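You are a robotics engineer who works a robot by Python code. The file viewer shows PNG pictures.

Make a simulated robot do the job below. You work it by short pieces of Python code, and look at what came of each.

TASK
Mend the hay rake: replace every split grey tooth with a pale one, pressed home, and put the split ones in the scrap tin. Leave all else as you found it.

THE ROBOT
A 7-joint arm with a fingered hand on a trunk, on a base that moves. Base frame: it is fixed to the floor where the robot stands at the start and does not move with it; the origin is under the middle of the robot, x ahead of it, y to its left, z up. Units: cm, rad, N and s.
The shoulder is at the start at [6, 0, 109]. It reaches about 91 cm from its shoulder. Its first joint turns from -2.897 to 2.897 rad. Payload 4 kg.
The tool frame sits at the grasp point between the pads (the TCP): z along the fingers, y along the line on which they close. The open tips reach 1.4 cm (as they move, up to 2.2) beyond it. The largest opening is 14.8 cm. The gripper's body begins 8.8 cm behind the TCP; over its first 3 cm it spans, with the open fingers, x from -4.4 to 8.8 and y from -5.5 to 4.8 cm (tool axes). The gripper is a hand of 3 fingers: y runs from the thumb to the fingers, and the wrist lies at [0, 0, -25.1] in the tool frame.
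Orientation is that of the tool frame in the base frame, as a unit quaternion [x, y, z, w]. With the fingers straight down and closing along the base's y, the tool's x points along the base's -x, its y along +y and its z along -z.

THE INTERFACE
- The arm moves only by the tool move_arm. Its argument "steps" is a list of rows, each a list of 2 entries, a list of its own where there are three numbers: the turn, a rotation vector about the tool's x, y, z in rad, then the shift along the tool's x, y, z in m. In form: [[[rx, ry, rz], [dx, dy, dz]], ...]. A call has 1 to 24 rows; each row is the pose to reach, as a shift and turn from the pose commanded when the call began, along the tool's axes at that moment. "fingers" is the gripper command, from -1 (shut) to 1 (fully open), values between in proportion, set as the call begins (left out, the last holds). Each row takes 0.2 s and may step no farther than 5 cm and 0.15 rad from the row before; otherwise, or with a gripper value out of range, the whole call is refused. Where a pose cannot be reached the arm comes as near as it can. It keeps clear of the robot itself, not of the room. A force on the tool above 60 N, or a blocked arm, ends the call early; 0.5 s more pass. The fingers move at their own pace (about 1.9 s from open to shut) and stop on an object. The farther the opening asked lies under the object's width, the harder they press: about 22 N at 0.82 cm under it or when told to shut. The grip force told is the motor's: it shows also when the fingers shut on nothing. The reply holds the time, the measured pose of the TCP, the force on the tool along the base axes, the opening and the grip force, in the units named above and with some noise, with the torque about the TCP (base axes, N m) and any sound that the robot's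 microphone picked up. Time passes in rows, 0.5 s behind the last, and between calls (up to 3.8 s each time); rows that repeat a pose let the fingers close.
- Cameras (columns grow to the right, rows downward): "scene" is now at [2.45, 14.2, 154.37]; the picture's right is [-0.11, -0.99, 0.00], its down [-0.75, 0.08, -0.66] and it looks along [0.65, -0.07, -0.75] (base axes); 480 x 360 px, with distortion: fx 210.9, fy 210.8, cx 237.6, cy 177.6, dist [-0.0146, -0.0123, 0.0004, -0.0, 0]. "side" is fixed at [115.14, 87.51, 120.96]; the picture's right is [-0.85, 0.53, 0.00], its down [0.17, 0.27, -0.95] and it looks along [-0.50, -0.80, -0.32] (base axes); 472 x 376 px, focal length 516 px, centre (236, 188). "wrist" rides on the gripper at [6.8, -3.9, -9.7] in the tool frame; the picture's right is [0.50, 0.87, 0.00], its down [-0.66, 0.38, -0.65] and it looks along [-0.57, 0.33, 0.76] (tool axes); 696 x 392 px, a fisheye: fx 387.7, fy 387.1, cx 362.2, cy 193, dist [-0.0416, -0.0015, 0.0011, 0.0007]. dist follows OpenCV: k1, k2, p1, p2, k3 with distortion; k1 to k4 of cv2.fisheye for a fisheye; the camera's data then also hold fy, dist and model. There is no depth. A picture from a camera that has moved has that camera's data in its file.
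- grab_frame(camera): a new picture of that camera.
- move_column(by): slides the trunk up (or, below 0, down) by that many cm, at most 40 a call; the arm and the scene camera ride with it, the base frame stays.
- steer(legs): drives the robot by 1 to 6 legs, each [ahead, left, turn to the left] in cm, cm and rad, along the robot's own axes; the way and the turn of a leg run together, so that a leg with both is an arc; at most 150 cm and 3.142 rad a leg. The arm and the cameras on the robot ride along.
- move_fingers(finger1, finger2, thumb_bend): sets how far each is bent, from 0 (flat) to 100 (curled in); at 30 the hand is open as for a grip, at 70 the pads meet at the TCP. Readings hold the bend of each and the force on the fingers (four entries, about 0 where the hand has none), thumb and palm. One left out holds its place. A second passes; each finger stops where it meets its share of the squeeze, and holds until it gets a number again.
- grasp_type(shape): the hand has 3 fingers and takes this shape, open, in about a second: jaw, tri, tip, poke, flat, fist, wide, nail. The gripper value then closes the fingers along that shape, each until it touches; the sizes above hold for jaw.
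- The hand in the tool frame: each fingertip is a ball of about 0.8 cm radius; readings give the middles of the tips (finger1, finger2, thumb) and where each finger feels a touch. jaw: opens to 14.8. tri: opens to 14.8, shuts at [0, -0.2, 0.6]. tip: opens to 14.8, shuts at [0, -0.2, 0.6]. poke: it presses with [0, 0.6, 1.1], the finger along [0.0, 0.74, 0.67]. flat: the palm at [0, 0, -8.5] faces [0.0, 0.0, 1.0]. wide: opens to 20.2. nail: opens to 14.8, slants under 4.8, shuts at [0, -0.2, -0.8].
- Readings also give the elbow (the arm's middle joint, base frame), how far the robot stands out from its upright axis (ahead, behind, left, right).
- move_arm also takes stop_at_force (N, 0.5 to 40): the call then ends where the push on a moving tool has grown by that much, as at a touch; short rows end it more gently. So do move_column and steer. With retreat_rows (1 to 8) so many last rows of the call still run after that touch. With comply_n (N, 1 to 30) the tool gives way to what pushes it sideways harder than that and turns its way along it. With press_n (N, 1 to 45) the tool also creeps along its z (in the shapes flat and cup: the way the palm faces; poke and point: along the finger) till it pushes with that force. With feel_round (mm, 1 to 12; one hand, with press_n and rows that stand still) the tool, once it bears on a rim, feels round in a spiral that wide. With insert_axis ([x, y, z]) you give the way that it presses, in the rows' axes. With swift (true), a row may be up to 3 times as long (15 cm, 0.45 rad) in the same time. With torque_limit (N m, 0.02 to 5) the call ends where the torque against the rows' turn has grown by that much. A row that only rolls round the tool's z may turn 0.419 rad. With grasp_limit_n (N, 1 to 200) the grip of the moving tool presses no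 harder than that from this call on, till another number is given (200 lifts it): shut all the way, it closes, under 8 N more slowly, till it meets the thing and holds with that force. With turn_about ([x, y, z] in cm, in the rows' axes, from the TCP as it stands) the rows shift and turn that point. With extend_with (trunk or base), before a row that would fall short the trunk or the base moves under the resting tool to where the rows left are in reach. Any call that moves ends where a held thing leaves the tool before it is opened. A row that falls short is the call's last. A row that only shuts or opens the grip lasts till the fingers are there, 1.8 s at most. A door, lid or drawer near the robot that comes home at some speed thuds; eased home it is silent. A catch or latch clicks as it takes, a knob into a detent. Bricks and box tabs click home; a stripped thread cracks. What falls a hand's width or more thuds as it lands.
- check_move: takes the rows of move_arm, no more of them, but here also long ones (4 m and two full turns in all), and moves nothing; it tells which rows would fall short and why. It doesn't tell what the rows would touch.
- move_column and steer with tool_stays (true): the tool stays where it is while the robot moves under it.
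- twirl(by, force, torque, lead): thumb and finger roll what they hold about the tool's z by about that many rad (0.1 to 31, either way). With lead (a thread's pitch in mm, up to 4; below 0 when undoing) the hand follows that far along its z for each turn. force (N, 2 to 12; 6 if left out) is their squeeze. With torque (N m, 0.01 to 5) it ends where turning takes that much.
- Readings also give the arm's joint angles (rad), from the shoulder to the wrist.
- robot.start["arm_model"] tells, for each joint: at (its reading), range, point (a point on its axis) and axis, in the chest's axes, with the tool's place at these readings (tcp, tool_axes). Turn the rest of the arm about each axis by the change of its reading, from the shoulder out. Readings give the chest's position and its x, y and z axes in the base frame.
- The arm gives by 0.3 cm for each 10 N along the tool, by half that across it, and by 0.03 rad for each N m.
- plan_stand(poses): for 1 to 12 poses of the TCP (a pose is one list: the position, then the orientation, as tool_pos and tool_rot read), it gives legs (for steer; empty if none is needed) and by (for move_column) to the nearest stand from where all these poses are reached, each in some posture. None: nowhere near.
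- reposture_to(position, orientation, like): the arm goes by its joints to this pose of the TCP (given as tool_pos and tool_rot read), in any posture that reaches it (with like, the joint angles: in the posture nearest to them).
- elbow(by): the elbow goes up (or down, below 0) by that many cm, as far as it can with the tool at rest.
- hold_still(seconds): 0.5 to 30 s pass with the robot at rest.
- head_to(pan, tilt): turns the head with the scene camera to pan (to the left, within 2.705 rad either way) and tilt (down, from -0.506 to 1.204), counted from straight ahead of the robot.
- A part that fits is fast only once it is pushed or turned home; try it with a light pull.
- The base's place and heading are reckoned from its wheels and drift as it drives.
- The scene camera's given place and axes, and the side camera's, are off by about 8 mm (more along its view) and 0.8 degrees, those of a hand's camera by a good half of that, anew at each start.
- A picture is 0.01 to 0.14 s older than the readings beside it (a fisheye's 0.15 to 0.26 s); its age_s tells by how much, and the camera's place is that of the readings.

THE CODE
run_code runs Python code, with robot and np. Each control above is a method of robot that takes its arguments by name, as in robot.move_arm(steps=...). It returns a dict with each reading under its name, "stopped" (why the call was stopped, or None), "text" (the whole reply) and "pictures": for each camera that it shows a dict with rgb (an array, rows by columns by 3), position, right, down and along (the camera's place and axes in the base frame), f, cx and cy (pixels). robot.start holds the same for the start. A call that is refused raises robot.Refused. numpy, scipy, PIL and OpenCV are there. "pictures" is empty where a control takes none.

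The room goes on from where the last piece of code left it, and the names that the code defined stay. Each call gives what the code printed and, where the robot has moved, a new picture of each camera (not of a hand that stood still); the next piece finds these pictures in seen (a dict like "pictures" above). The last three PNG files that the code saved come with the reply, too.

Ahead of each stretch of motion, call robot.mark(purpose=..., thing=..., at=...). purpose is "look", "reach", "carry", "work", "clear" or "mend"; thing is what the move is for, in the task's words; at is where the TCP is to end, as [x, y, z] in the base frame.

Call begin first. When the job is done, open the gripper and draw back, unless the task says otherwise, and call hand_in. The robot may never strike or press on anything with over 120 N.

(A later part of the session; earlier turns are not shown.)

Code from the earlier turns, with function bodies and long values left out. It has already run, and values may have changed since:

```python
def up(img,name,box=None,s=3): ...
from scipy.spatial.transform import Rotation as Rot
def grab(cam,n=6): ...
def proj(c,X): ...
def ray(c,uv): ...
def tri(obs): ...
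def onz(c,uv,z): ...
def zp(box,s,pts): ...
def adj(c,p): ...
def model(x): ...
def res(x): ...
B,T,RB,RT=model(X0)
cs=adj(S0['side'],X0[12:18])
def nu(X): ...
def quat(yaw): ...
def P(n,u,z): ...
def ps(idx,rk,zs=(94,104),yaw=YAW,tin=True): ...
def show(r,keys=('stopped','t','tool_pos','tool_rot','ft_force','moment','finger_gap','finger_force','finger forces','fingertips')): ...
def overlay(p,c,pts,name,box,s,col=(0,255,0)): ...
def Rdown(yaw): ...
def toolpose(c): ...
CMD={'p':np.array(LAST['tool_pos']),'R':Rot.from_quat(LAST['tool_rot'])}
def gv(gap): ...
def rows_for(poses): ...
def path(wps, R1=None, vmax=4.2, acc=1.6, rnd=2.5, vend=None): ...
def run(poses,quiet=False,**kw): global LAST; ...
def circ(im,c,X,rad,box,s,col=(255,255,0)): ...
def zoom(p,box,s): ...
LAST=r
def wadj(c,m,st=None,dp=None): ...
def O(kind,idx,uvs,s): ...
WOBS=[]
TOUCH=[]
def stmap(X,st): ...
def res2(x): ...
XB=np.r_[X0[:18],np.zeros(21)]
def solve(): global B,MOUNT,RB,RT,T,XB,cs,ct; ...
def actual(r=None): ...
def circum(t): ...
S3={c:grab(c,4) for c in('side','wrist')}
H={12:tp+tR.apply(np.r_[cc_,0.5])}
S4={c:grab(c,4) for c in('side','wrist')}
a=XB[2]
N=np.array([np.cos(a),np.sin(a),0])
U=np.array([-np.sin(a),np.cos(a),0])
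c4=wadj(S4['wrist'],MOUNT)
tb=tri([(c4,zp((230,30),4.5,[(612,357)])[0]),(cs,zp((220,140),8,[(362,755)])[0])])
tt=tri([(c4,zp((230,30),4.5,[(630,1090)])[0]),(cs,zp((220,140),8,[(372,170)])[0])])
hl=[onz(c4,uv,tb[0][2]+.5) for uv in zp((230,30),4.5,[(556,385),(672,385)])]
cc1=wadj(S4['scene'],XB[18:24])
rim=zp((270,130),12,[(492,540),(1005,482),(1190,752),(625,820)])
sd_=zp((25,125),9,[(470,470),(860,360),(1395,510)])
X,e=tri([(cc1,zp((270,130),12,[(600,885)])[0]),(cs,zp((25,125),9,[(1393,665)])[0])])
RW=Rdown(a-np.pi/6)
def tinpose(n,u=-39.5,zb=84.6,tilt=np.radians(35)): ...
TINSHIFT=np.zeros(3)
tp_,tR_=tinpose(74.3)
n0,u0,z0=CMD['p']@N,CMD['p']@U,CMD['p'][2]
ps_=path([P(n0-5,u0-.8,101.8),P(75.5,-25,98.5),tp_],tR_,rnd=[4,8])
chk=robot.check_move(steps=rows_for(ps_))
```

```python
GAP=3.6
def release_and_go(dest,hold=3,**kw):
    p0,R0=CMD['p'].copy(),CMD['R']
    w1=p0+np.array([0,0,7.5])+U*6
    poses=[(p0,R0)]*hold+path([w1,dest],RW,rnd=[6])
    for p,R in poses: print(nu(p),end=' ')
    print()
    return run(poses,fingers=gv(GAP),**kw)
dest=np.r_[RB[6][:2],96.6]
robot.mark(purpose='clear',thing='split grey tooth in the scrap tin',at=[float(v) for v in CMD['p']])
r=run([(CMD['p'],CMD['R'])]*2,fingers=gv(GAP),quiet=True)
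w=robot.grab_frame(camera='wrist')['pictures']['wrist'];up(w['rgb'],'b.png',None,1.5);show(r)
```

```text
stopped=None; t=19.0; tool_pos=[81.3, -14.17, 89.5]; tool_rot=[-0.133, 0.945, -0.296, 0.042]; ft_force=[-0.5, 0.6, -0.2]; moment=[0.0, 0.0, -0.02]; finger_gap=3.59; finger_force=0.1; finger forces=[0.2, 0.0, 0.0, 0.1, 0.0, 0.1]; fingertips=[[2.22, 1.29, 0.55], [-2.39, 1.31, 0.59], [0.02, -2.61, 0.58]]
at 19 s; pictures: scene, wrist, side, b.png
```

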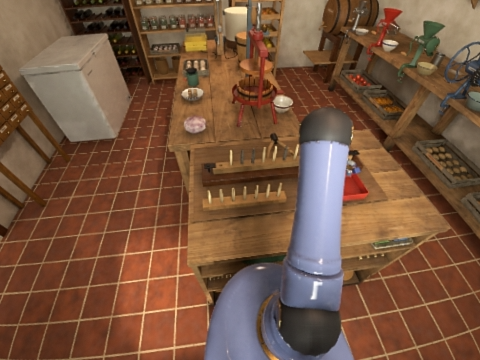

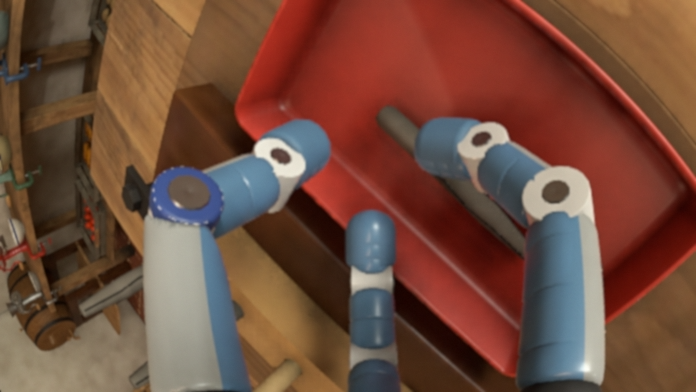

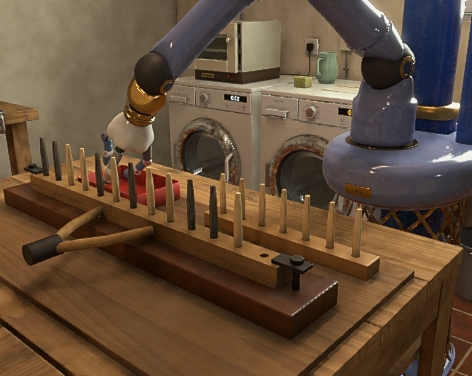

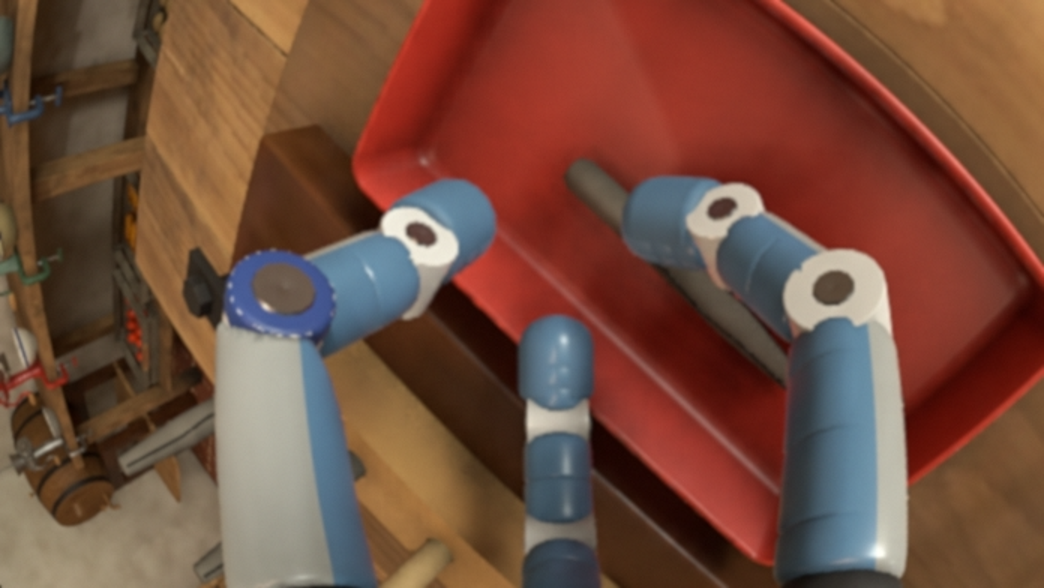

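```python
dest=np.r_[RB[6][:2],96.3]
robot.mark(purpose='reach',thing='pale tooth',at=[float(v) for v in np.r_[dest[:2],89.9]])
p0=CMD['p']
r=run(path([p0+U*7+[0,0,9],dest+[0,0,2.5]-U*2,dest],RW,rnd=[6,2],vend=1.1))
S5={c:grab(c,4) for c in('side','wrist')}
c5=wadj(S5['wrist'],MOUNT);print(toolpose(S5['wrist'])[0])
overlay(S5['wrist'],c5,np.r_[RB,RT,B,T],'a.png',(140,20,440,200),5)
```

```text
cmd [62.96 36.83 96.3 ]
t: 22.9 | tool_pos: [62.93, 36.61, 96.25] | tool_rot: [0.122, 0.993, -0.001, -0.001] | ft_force: [0.7, 1.1, 0.1] | moment: [-0.02, 0.0, -0.01] | finger_gap: 3.62 | finger_force: 0.1 | bend: [60.0, 60.0, 60.0] | finger forces: [0.0, 0.0, 0.0, 0.0, 0.0, 0.0] | fingertips: [[2.22, 1.29, 0.55], [-2.39, 1.31, 0.59], [0.02, -2.61, 0.58]] | joint angles: [-0.363, 0.476, 0.037, 1.721, -0.019, 0.946, -0.639] | joints allow a turn about the tool's z of: [4.538, -3.142] | trunk travel left (down, up): [-52.5, 6.5]
[62.96477556 36.64419563 96.41629706]
at 23 s; pictures: scene, wrist, side, a.png
```

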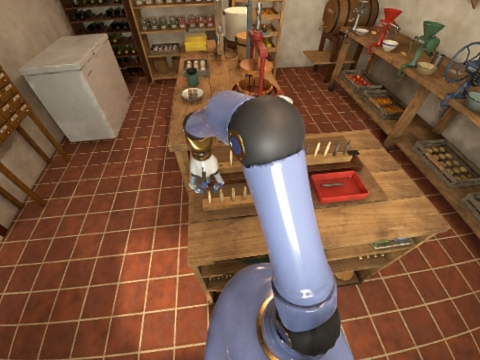

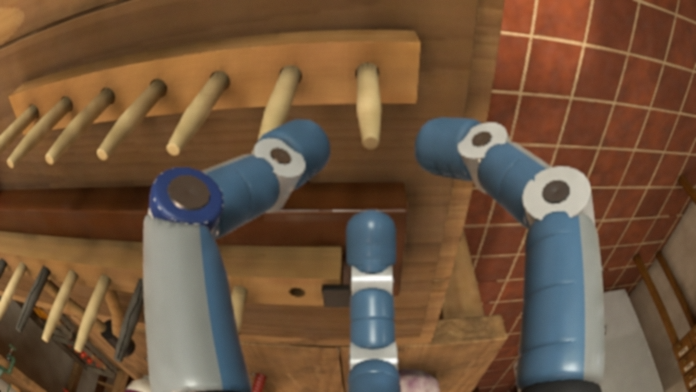

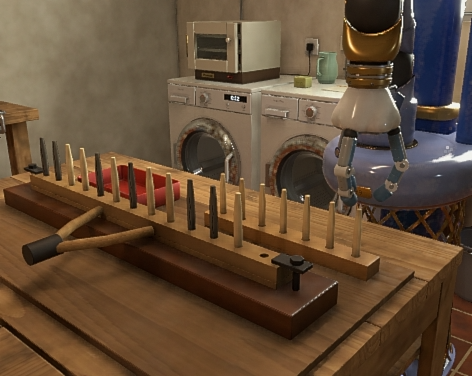

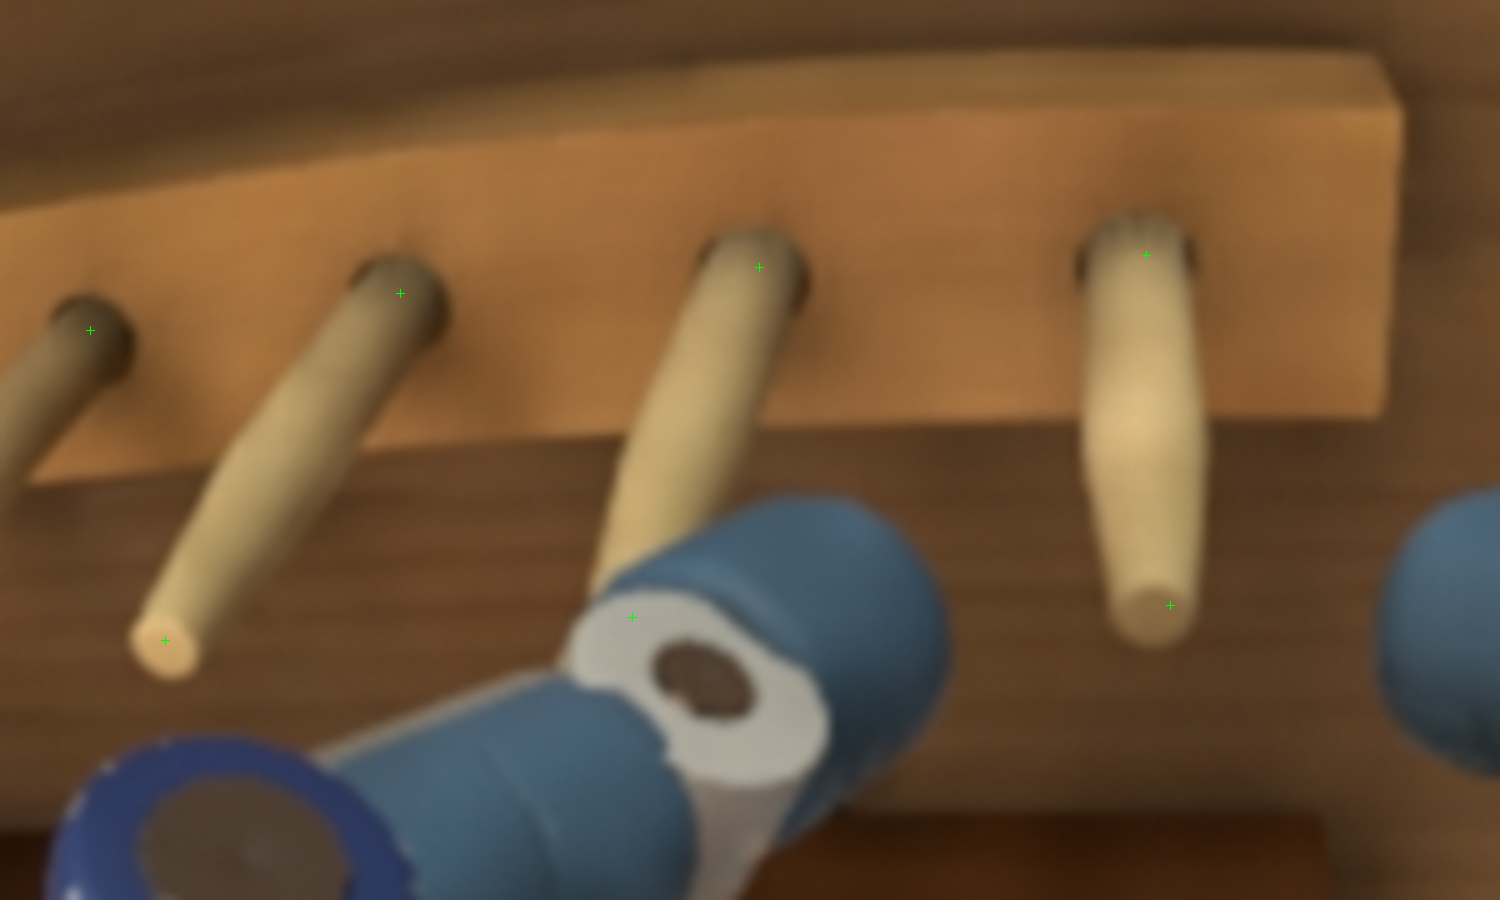

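```python
top=onz(c5,zp((140,20),5,[(1153,615)])[0],RT[6][2]);base=onz(c5,zp((140,20),5,[(1137,264)])[0],RB[6][2]);print(top,base,RB[6])
g=np.r_[(top[:2]+base[:2])/2,89.9]
OFF=toolpose(S5['wrist'])[0]-CMD['p'];OFF[2]=0;print(OFF)
r=run(path([g-OFF],vmax=2.5,acc=1.0),quiet=True);show(r)
r=run([(CMD['p'],CMD['R'])],fingers=-1)
S6={c:grab(c,3) for c in('side','wrist')};R6=r
print(toolpose(S6['wrist'])[0],circum(r['fingertips']))
up(S6['wrist']['rgb'],'a.png',(230,80,510,300),5)
```

```text
[63.08292355 36.72234873 93.30922578] [63.08813282 36.75789247 85.82846955] [62.9568842  36.83232722 85.82846955]
[ 0.00789136 -0.18813159  0.        ]
stopped=None; t=24.2; tool_pos=[62.94, 36.89, 89.88]; tool_rot=[0.122, 0.993, -0.001, -0.001]; ft_force=[-0.3, 0.0, 0.7]; moment=[0.02, 0.01, -0.05]; finger_gap=3.62; finger_force=0.1; finger forces=[0.0, 0.0, 0.1, 0.1, 0.0, 0.1]; fingertips=[[2.22, 1.29, 0.55], [-2.39, 1.31, 0.59], [0.02, -2.61, 0.58]]
cmd [63.08 36.93 89.9 ]
t: 26.1 | tool_pos: [62.94, 36.88, 89.87] | tool_rot: [0.122, 0.993, -0.001, -0.001] | ft_force: [-0.1, -0.4, 0.1] | mean force: [-0.06, 0.11, 0.03] | moment: [0.0, -0.03, -0.02] | finger_gap: 0.9 | finger_force: 21.8 | bend: [70.0, 69.0, 67.0] | finger forces: [19.7, 19.3, 0.1, 0.0, 20.3, 0.0] | fingertips: [[0.79, 0.46, 0.47], [-0.84, 0.53, 0.55], [-0.05, -1.2, 0.5]] | touch: [[0.36, 0.19, 0.53], [-0.48, 0.2, 0.51], [0.0, -0.79, 0.52]] | joint angles: [-0.365, 0.585, 0.038, 1.765, -0.028, 0.792, -0.63] | joints allow a turn about the tool's z of: [4.538, -3.142] | trunk travel left (down, up): [-52.5, 6.5]
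[63.0601382  36.92893651 89.90594434] (array([-0.05295594, -0.1559741 ]), np.float64(1.0440300834258593))
at 26 s; pictures: scene, wrist, side, a.png
```

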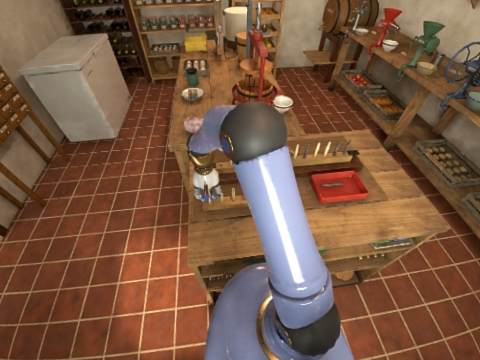

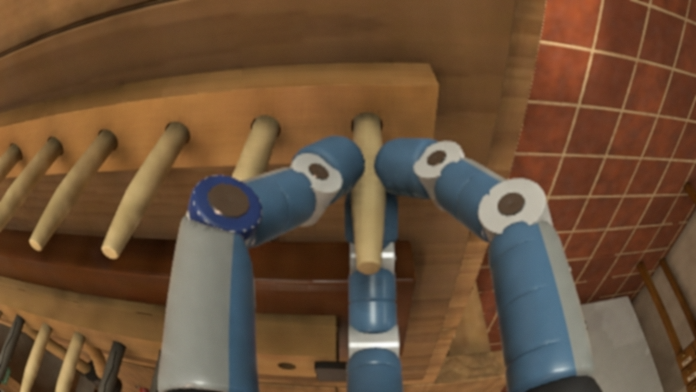

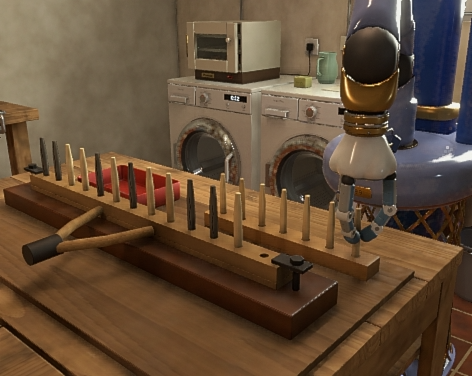

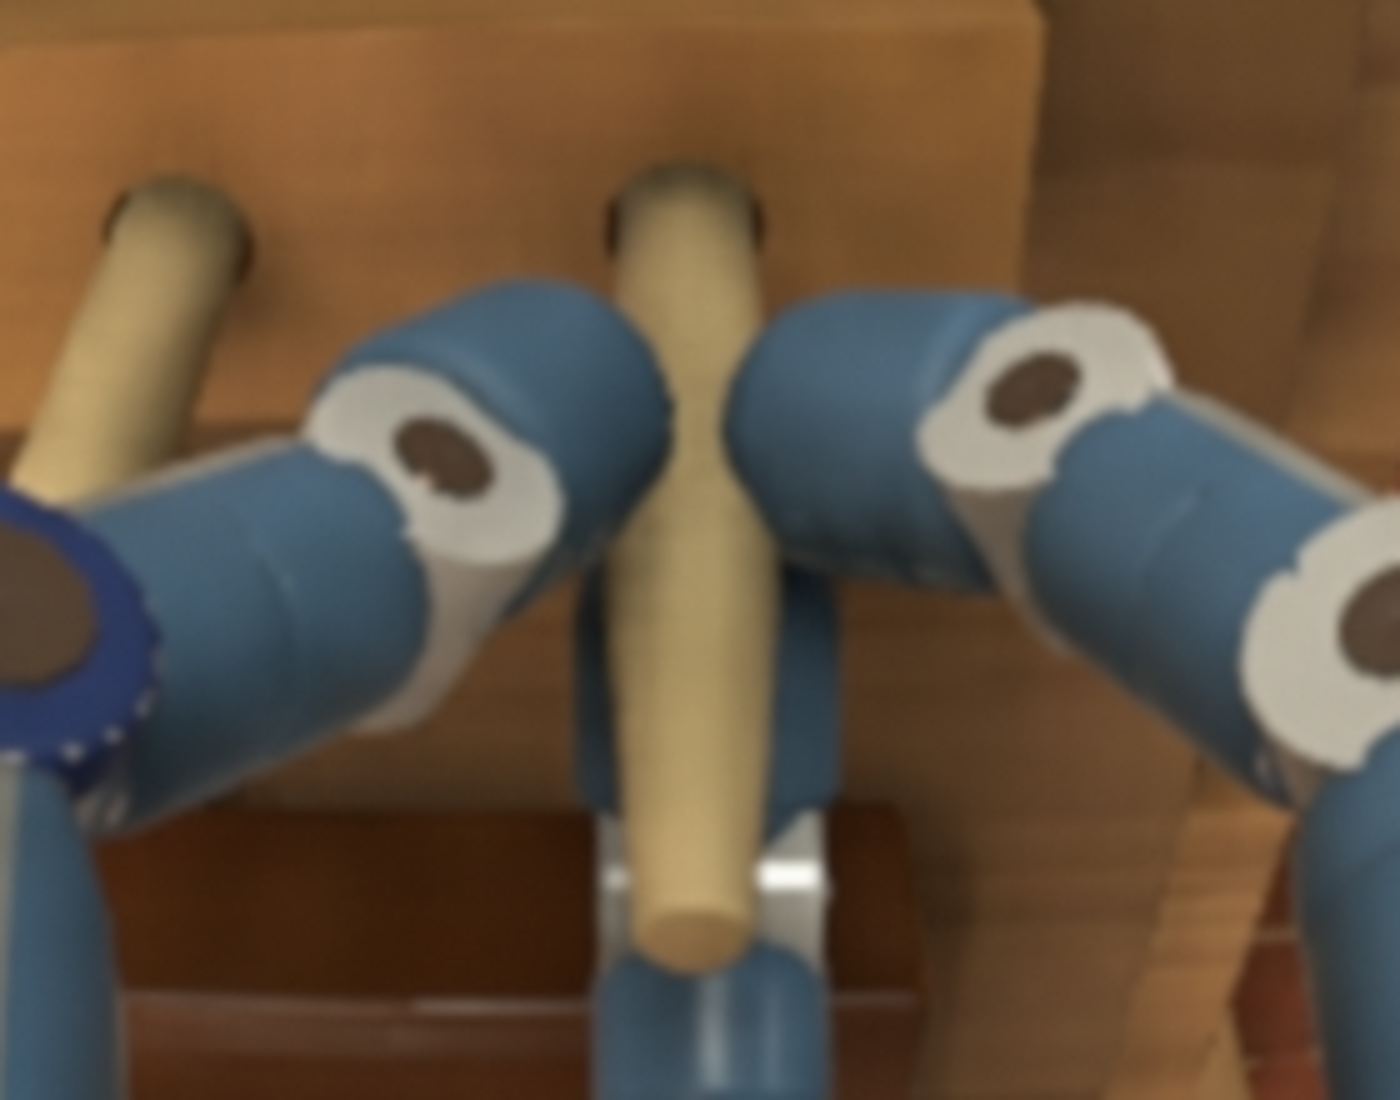

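```python
HOLE={12:np.array([79.36,35.97,B[12][2]])}
def carry_to_hole(i,zt=98.7,inhand=np.array([-0.05,-0.15,0])):
    p0=CMD['p'].copy();dest=np.r_[HOLE[i][:2],zt]-RW.apply(inhand)
    robot.mark(purpose='carry',thing='pale tooth',at=[float(v) for v in np.r_[dest[:2],94.0]])
    w1=np.r_[p0[:2],96.5];w2=dest-N*5+[0,0,1.8];w3=dest+[0,0,1.6]
    ps_=path([w1,w2,w3,dest],RW,rnd=[3,3,1.3],acc=1.0,vend=.8,vmax=3.6)
    print([tuple(nu(p)) for p,R in ps_])
    return run(ps_)
r=carry_to_hole(12)
S7={c:grab(c,4) for c in('side','wrist')}
print(toolpose(S7['wrist'])[0],circum(r['fingertips']))
up(S7['wrist']['rgb'],'b.png',(290,50,450,300),5)
up(S7['side']['rgb'],'c.png',(220,140,320,280),8)
```

```text
[(np.float64(70.8), np.float64(18.1), np.float64(90.5)), (np.float64(70.8), np.float64(18.1), np.float64(92.1)), (np.float64(70.9), np.float64(18.0), np.float64(94.6)), (np.float64(72.7), np.float64(17.1), np.float64(97.1)), (np.float64(75.4), np.float64(15.7), np.float64(98.3)), (np.float64(78.2), np.float64(14.3), np.float64(99.4)), (np.float64(81.2), np.float64(13.1), np.float64(100.2)), (np.float64(83.8), np.float64(12.8), np.float64(100.4)), (np.float64(85.7), np.float64(12.8), np.float64(100.1)), (np.float64(86.2), np.float64(12.8), np.float64(99.1)), (np.float64(86.2), np.float64(12.8), np.float64(98.7))]
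cmd [79.35 36.13 98.7 ]
t: 28.8 | tool_pos: [79.58, 36.21, 98.48] | tool_rot: [0.121, 0.993, -0.001, -0.001] | ft_force: [0.9, 0.8, 0.9] | moment: [0.0, 0.0, -0.02] | finger_gap: 0.9 | finger_force: 21.8 | bend: [70.0, 69.0, 67.0] | finger forces: [19.3, 19.4, 0.0, 0.1, 20.3, 0.1] | fingertips: [[0.79, 0.46, 0.47], [-0.84, 0.53, 0.55], [-0.05, -1.2, 0.5]] | touch: [[0.33, 0.19, 0.48], [-0.45, 0.2, 0.56], [0.0, -0.73, 0.5]] | joint angles: [-0.199, 0.881, 0.031, 0.927, -0.024, 1.337, -0.822] | joints allow a turn about the tool's z of: [4.189, -2.443] | trunk travel left (down, up): [-52.5, 6.5]
[79.33480115 36.14116487 98.69271894] (array([-0.05295594, -0.1559741 ]), np.float64(1.0440300834258593))
at 29 s; pictures: scene, wrist, side, b.png, c.png
```

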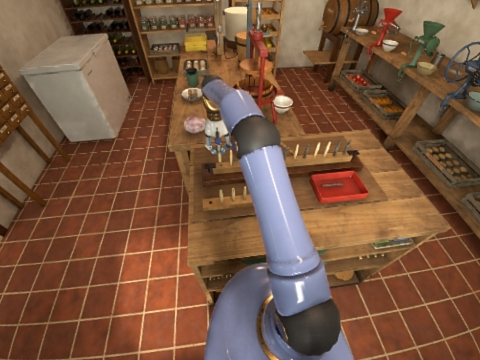

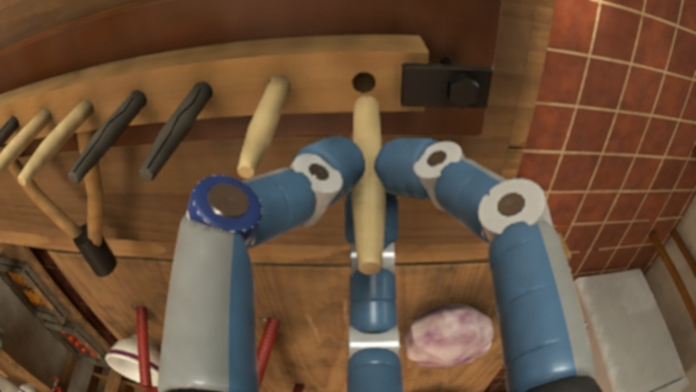

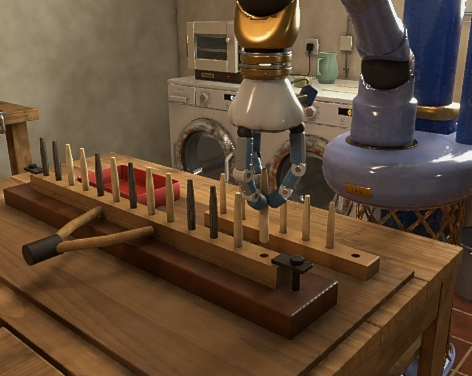

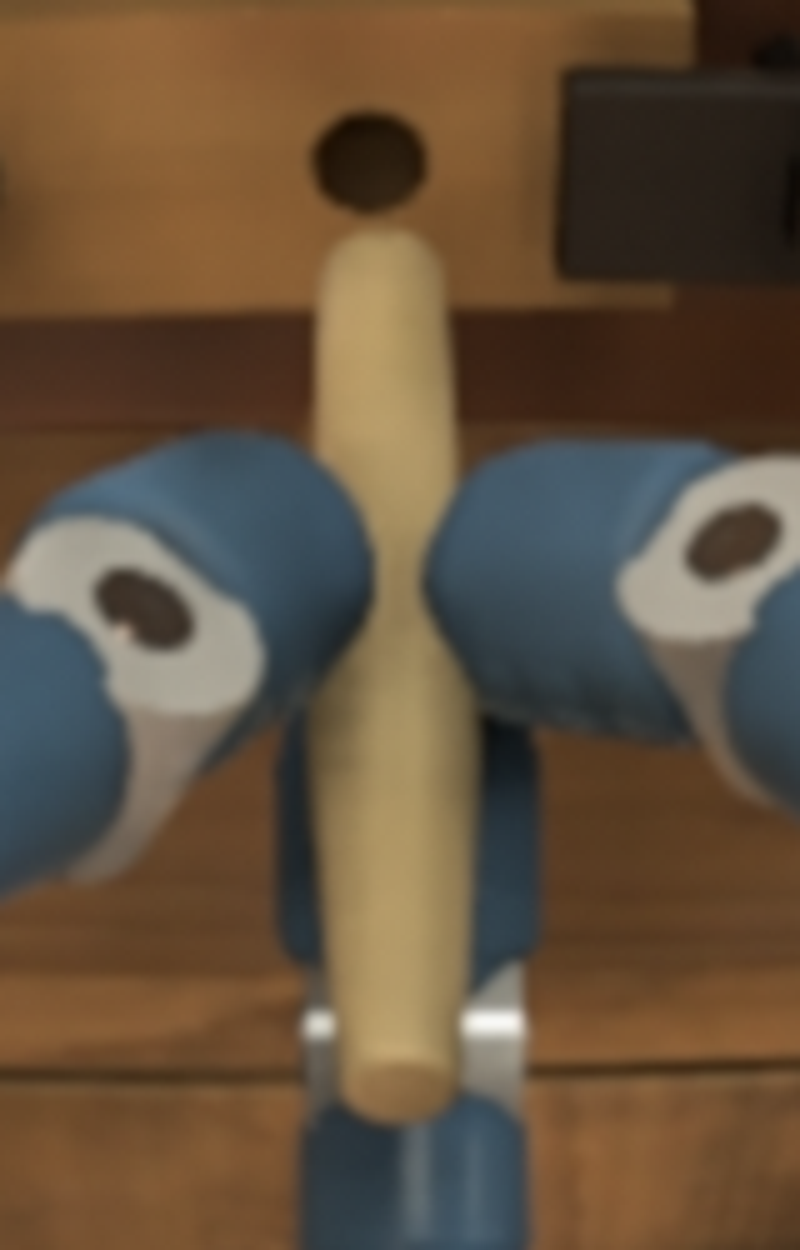

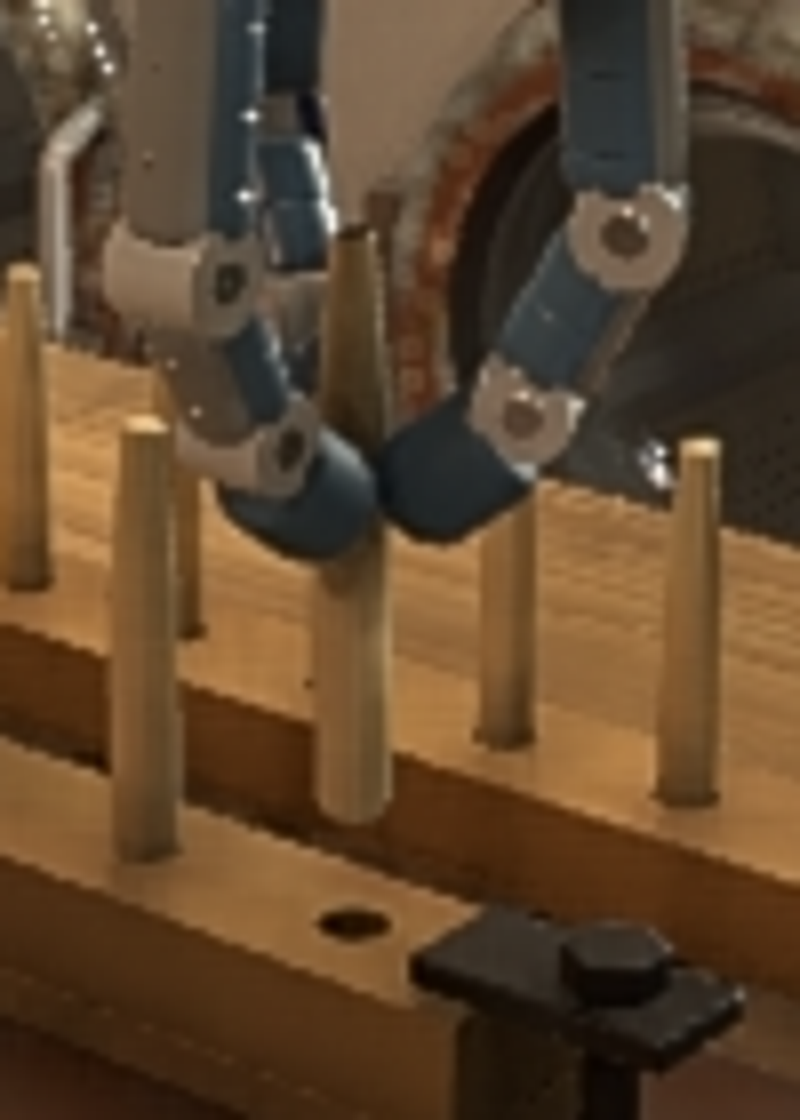

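```python
c7=wadj(S7['wrist'],MOUNT);tp,tR=toolpose(S7['wrist'])
hw=zp((290,50),5,[(370,162)])[0];hs=zp((220,140),8,[(354,923)])[0]
h=onz(c7,hw,B[12][2]);print('hole',h,tri([(c7,hw),(cs,hs)]))
bw=zp((290,50),5,[(382,277)])[0];bs=zp((220,140),8,[(353,813)])[0]
b,e=tri([(c7,bw),(cs,bs)]);print('foot',b,e,tR.inv().apply(b-tp))
t,e=tri([(c7,zp((290,50),5,[(399,1090)])[0]),(cs,zp((220,140),8,[(354,234)])[0])]);print('top',t,e,tR.inv().apply(t-tp),np.linalg.norm(t-b))
```

```text
hole [79.29373897 35.98031653 89.98461885] (array([79.32007646, 35.96707586, 89.9695004 ]), [array([-0.4,  0.2]), array([0.2, 0.1])])
foot [79.54186857 36.14709874 92.10714092] [array([ 0.2, -0.1]), array([-0.1, -0. ])] [-0.22039858  0.06588433  6.58481843]
top [ 79.57833849  36.04496725 101.97790977] [array([-0.2,  0.2]), array([0.1, 0. ])] [-0.24914374 -0.03917244 -3.28594524] 9.871364583983937
at 29 s; pictures: none, as the robot has not moved
```

```python
p0=CMD['p']+[-0.095,-0.14,0]
robot.mark(purpose='work',thing='pale tooth into the rake',at=[float(p0[0]),float(p0[1]),94.2])
poses=[(np.r_[p0[:2],z],RW) for z in np.arange(98.3,93.9,-.4)]
r=run(poses,stop_at_force=10)
print(r['stopped']);S8={c:grab(c,3) for c in('side','wrist')}
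print(toolpose(S8['wrist'])[0],circum(r['fingertips']))
up(S8['wrist']['rgb'],'b.png',(290,50,450,300),5)
up(S8['side']['rgb'],'c.png',(220,140,320,280),8)
```

```text
cmd [79.25 35.99 94.3 ]
t: 31.5 | tool_pos: [79.31, 36.07, 94.28] | tool_rot: [0.122, 0.993, -0.001, -0.001] | ft_force: [-0.3, -0.1, -0.4] | moment: [-0.01, -0.03, 0.02] | finger_gap: 0.93 | finger_force: 21.7 | bend: [70.0, 69.0, 67.0] | finger forces: [19.3, 19.6, 0.0, 0.0, 21.5, 0.0] | fingertips: [[0.79, 0.46, 0.47], [-0.84, 0.53, 0.55], [-0.05, -1.2, 0.5]] | touch: [[0.42, 0.19, 0.5], [-0.49, 0.25, 0.45], [-0.04, -0.7, 0.49]] | joint angles: [-0.197, 0.906, 0.033, 1.014, -0.028, 1.223, -0.82] | joints allow a turn about the tool's z of: [4.189, -2.443] | trunk travel left (down, up): [-52.5, 6.5]
None
[79.28402874 36.01981203 94.36714884] (array([-0.05295594, -0.1559741 ]), np.float64(1.0440300834258593))
at 31 s; pictures: scene, wrist, side, b.png, c.png
```

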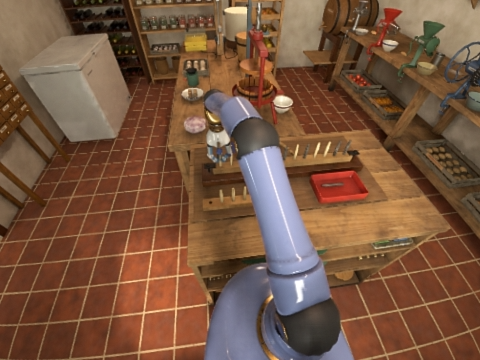

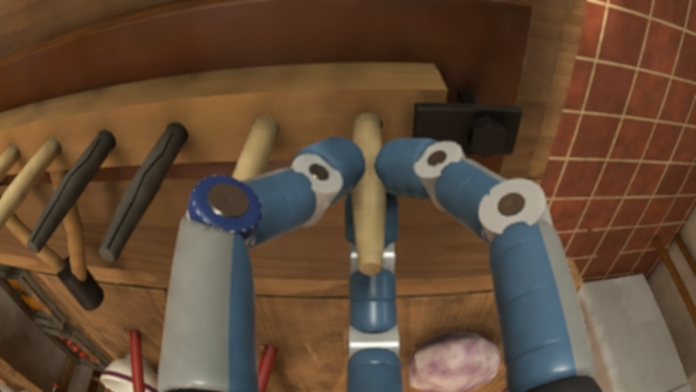

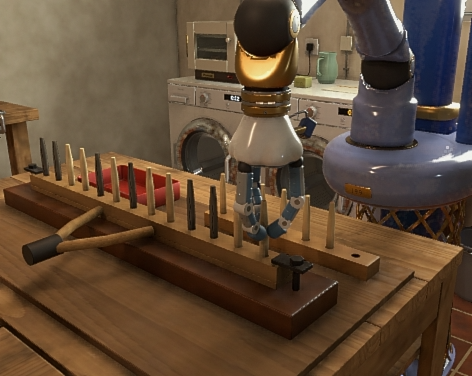

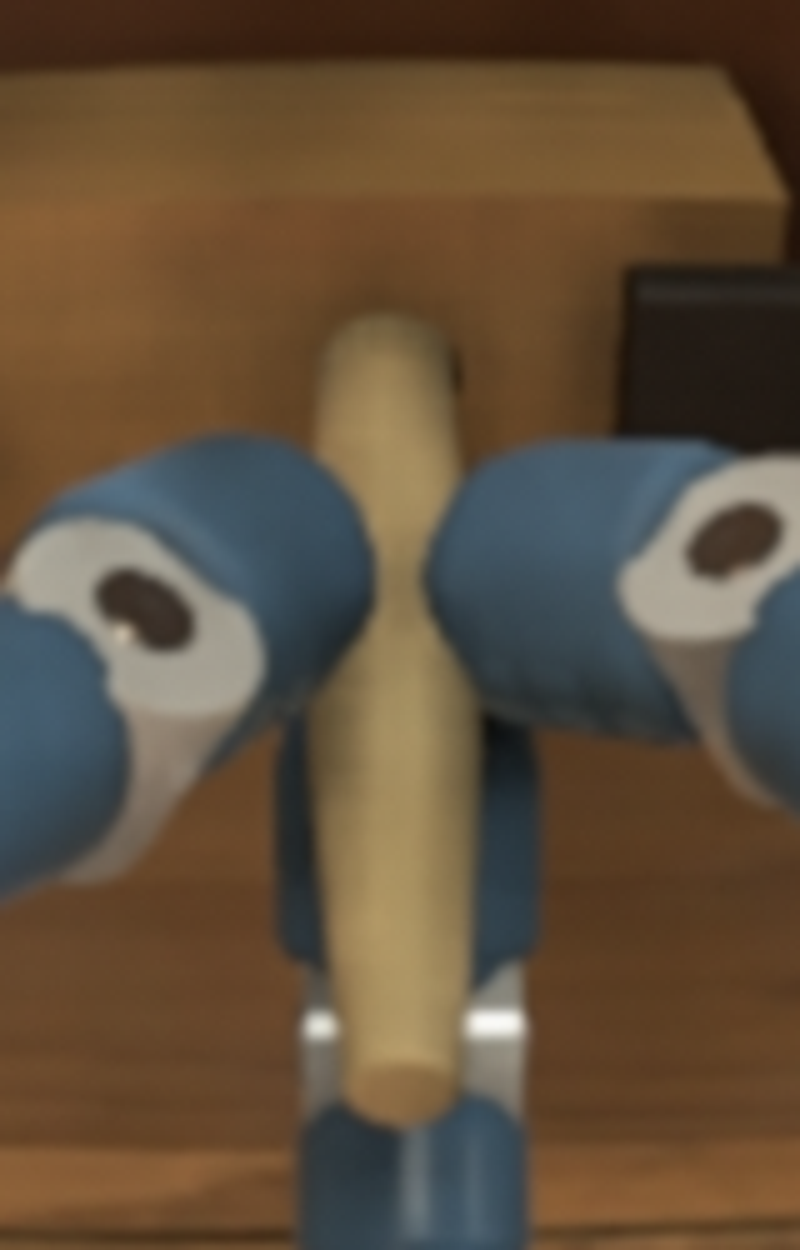

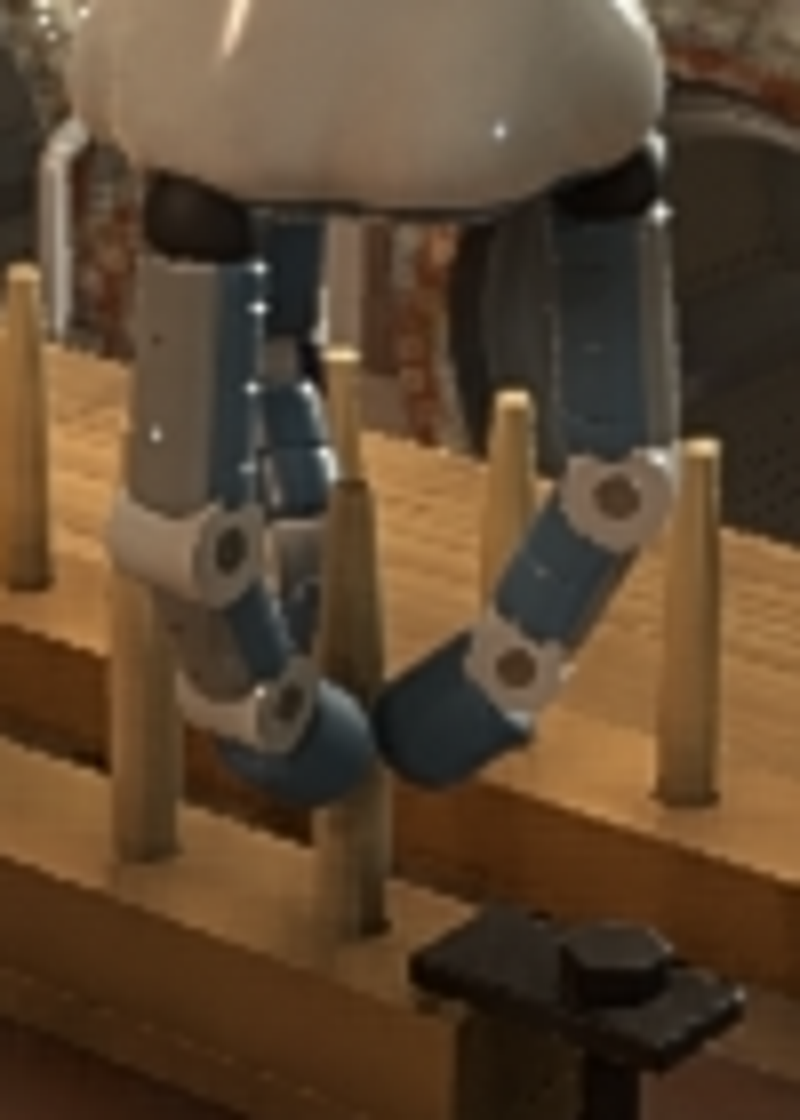

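```python
p0=CMD['p'].copy()
robot.mark(purpose='work',thing='pale tooth pressed home',at=[float(p0[0]),float(p0[1]),94.0])
r=run([(p0-[0,0,d],RW) for d in np.arange(.15,1.4,.15)],stop_at_force=22)
print(r['stopped']);S9={c:grab(c,3) for c in('side','wrist')}
print(toolpose(S9['wrist'])[0],circum(r['fingertips']))
up(S9['wrist']['rgb'],'b.png',(290,50,450,300),5)
up(S9['side']['rgb'],'c.png',(220,140,320,280),8)
```

```text
cmd [79.25 35.96 94.14]
t: 33.9 | tool_pos: [79.25, 35.96, 94.14] | tool_rot: [0.123, 0.992, 0.001, 0.002] | ft_force: [0.5, 0.4, 5.7] | moment: [-0.05, -0.04, -0.01] | finger_gap: 1.03 | finger_force: 21.7 | bend: [70.0, 70.0, 67.0] | finger forces: [21.7, 21.9, 0.0, 0.0, 22.0, 0.1] | fingertips: [[0.79, 0.46, 0.47], [-0.84, 0.53, 0.55], [-0.05, -1.2, 0.5]] | touch: [[0.44, 0.22, 0.55], [-0.49, 0.21, 0.53], [0.02, -0.71, 0.5]] | joint angles: [-0.197, 0.902, 0.035, 1.025, -0.03, 1.213, -0.817] | joints allow a turn about the tool's z of: [4.189, -2.443] | trunk travel left (down, up): [-52.6, 6.4] | heard: snap | stopped in row 9: the force on the tool changed by as much as was asked; the commanded pose now lies on the row's line, as far along as the tool got
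stopped in row 9: the force on the tool changed by as much as was asked; the commanded pose now lies on the row's line, as far along as the tool got
[79.25987173 35.99656494 94.25714155] (array([-0.05295594, -0.1559741 ]), np.float64(1.0440300834258593))
at 34 s; pictures: scene, wrist, side, b.png, c.png
```

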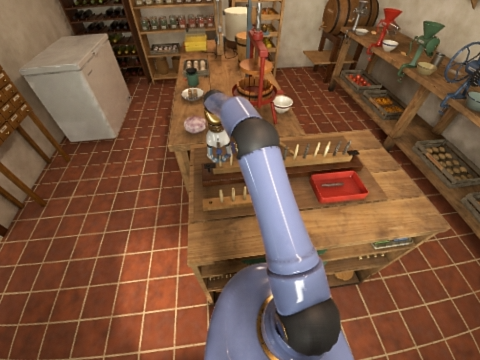

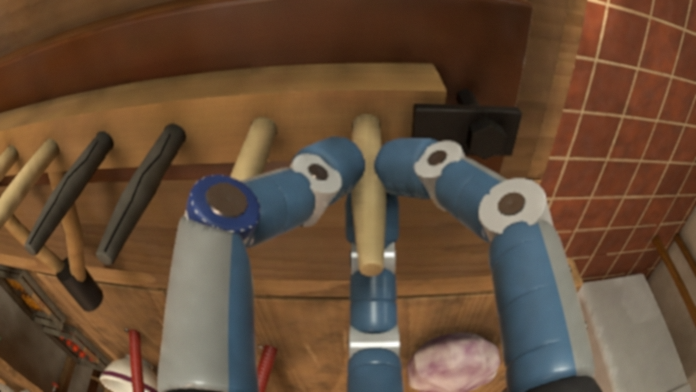

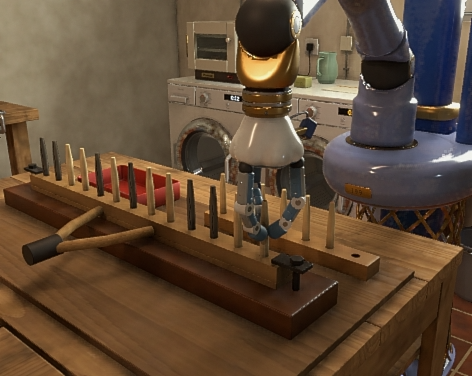

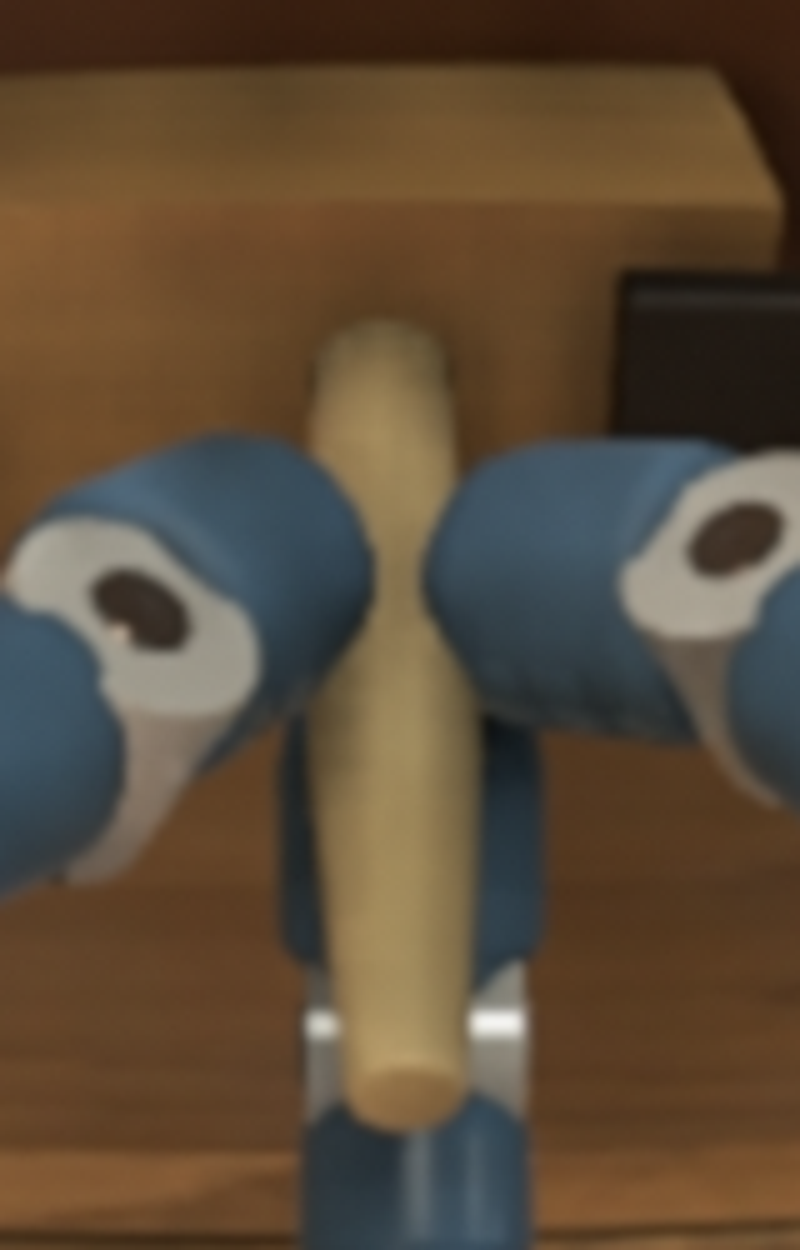

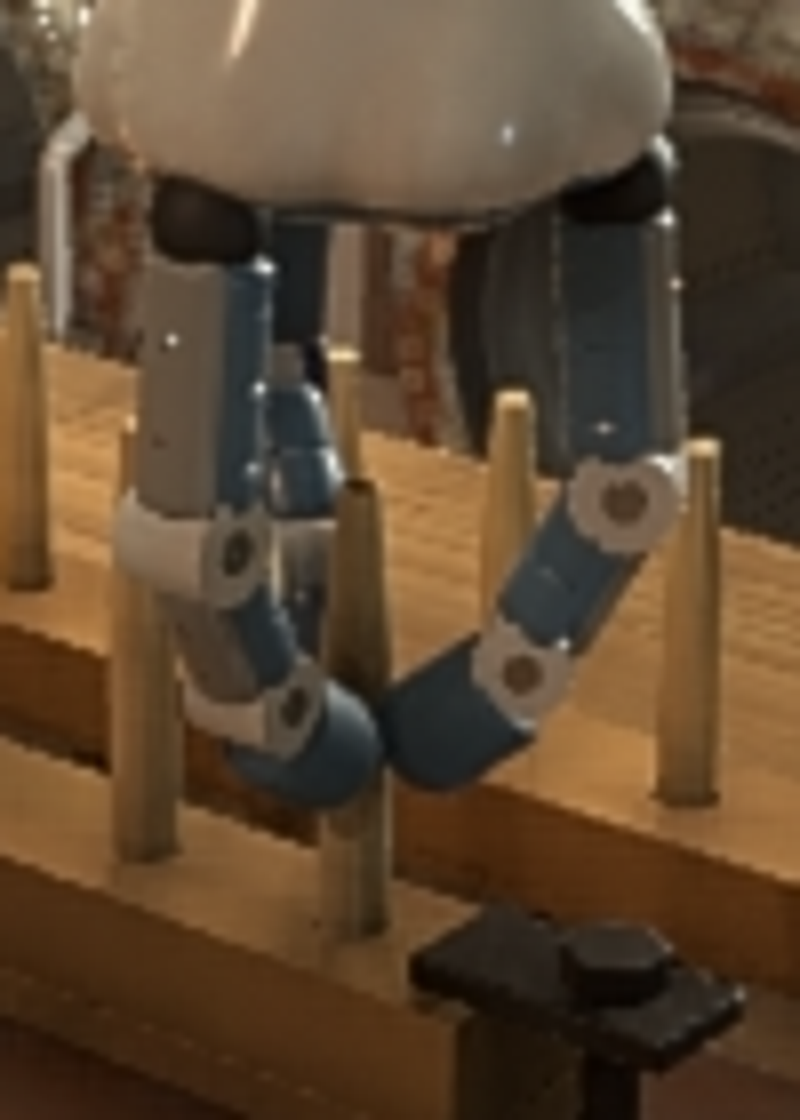

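```python
CMD['p']=np.r_[p0[:2],94.257-0.17];CMD['R']=RW
p1=CMD['p'].copy()
robot.mark(purpose='work',thing='pale tooth, light pull',at=[float(v) for v in p1+[0,0,.35]])
r=run([(p1+[0,0,d],RW) for d in (.2,.38,.38)])
print(actual()[0])
```

```text
cmd [79.25 35.99 94.47]
t: 34.6 | tool_pos: [79.19, 35.99, 94.21] | tool_rot: [0.123, 0.992, 0.001, 0.001] | ft_force: [-0.6, -0.8, -4.6] | moment: [-0.01, -0.03, -0.03] | finger_gap: 1.02 | finger_force: 21.9 | bend: [70.0, 69.0, 67.0] | finger forces: [20.2, 20.3, 0.0, 0.1, 20.5, 0.0] | fingertips: [[0.79, 0.46, 0.47], [-0.84, 0.53, 0.55], [-0.05, -1.2, 0.5]] | touch: [[0.42, 0.15, 0.49], [-0.41, 0.28, 0.49], [-0.01, -0.59, 0.5]] | joint angles: [-0.197, 0.901, 0.035, 1.023, -0.03, 1.216, -0.817] | joints allow a turn about the tool's z of: [4.189, -2.443] | trunk travel left (down, up): [-52.6, 6.4]
[79.17578193 36.09474514 94.28231083]
at 35 s; pictures: scene, wrist, side
```

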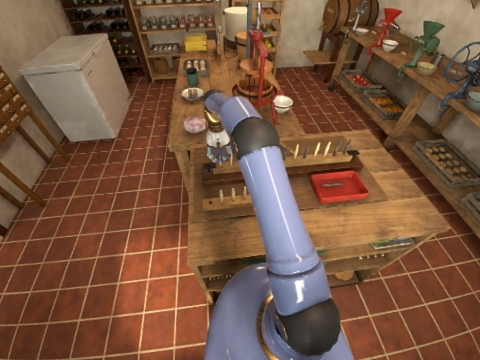

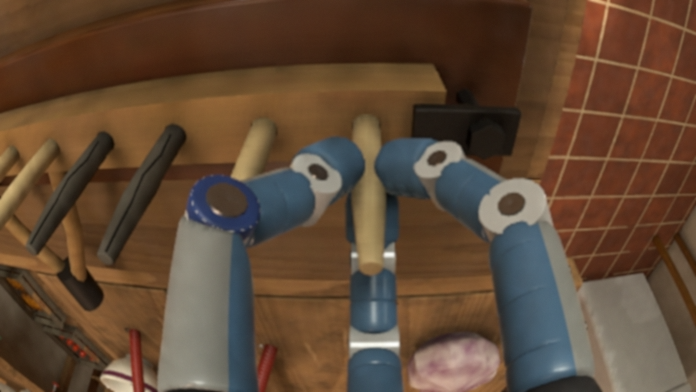

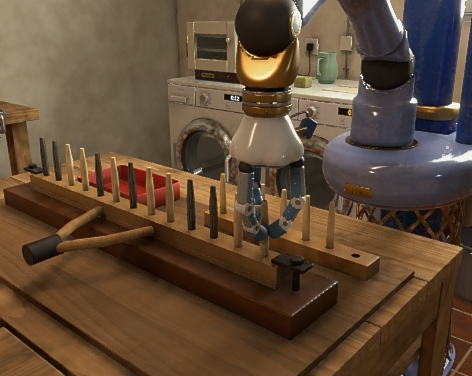

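```python
INH=np.array([-0.05,-0.15,0])
def brief(r):
    ex=[l for l in r['text'].split('\n') if l.startswith(('heard','stopped'))]
    print('  t',r['t'],'pos',nu(np.array(r['tool_pos'])),'F',r['ft_force'],'gap',r['finger_gap'],'ff',r['finger forces'],'circ',np.round(circum(r['fingertips'])[0],2),'q',np.round(r['joint angles'],2),'trunk',r['trunk travel left (down, up)'],ex,r['stopped'] or '')
def go(poses,**kw):
    r=run(poses,quiet=True,**kw);brief(r);return r
def still(): return [(CMD['p'].copy(),CMD['R'])]
def fl(p): return [round(float(v),2) for v in p]
def let_go(thing):
    robot.mark(purpose='clear',thing=thing,at=fl(CMD['p']))
    return go(still(),fingers=gv(GAP))
def reach_grey(i):
    g=np.r_[B[i][:2],94.2]-RW.apply(INH);p0=CMD['p'].copy()
    robot.mark(purpose='reach',thing='split grey tooth',at=fl(g))
    r=go(path([np.r_[p0[:2],101.3],np.r_[g[:2],101.3],g],RW,rnd=1.9,vmax=2.6,acc=1.2,vend=.9))
    assert not r['stopped'] and np.linalg.norm(r['ft_force'])<4
    r=go(still(),fingers=-1)
    assert min(r['finger forces'][0],r['finger forces'][1],r['finger forces'][4])>8
    return r
def pull(i):
    p0=CMD['p'].copy()
    robot.mark(purpose='work',thing='split grey tooth, pulled out',at=fl(p0+[0,0,4.5]))
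    r=go([(p0+[0,0,d],RW) for d in(.4,.9,1.4,1.9,2.4,2.9,3.4,3.9,4.3,4.5)],stop_at_force=38)
    assert not r['stopped']
    return r
PIC={}
let_go('pale tooth in the rake')
reach_grey(10)
PIC['g10']=grab('wrist',2);c_=circum(LAST['fingertips'])[0]
pull(10)
PIC['h10']=grab('wrist',3)
c=wadj(PIC['h10'],MOUNT)
overlay(PIC['h10'],c,np.r_[B,T],'a.png',(200,40,540,290),4.5)
```

```text
t 36.0 pos [86.1 12.7 94.3] F [0.1, -0.6, -0.6] gap 3.58 ff [0.1, 0.0, 0.0, 0.1, 0.0, 0.0] circ [-0.02 -0.04] q [-0.2   0.9   0.04  1.02 -0.03  1.22 -0.82] trunk [-52.6, 6.4] [] 
  t 38.7 pos [86.3  3.8 94. ] F [0.1, 0.3, 0.2] gap 3.61 ff [0.0, 0.1, 0.0, 0.0, 0.0, 0.0] circ [ 0.03 -0.01] q [-0.04  0.86  0.04  1.1  -0.03  1.18 -0.97] trunk [-52.6, 6.4] [] 
  t 41.0 pos [86.3  3.6 94. ] F [0.8, 0.6, -0.3] gap 0.86 ff [12.9, 12.2, 0.1, 0.0, 15.1, 0.0] circ [-0.01 -0.33] q [-0.04  0.86  0.04  1.1  -0.03  1.18 -0.97] trunk [-52.6, 6.4] [] 
  t 43.7 pos [86.2  3.7 98.5] F [-0.6, -0.2, -0.2] gap 0.88 ff [13.3, 12.2, 0.0, 0.0, 17.9, 0.0] circ [ 0.01 -0.34] q [-0.04  0.82  0.04  1.04 -0.03  1.28 -0.97] trunk [-52.6, 6.4] ['heard: pop']
at 44 s; pictures: scene, wrist, side, a.png
```

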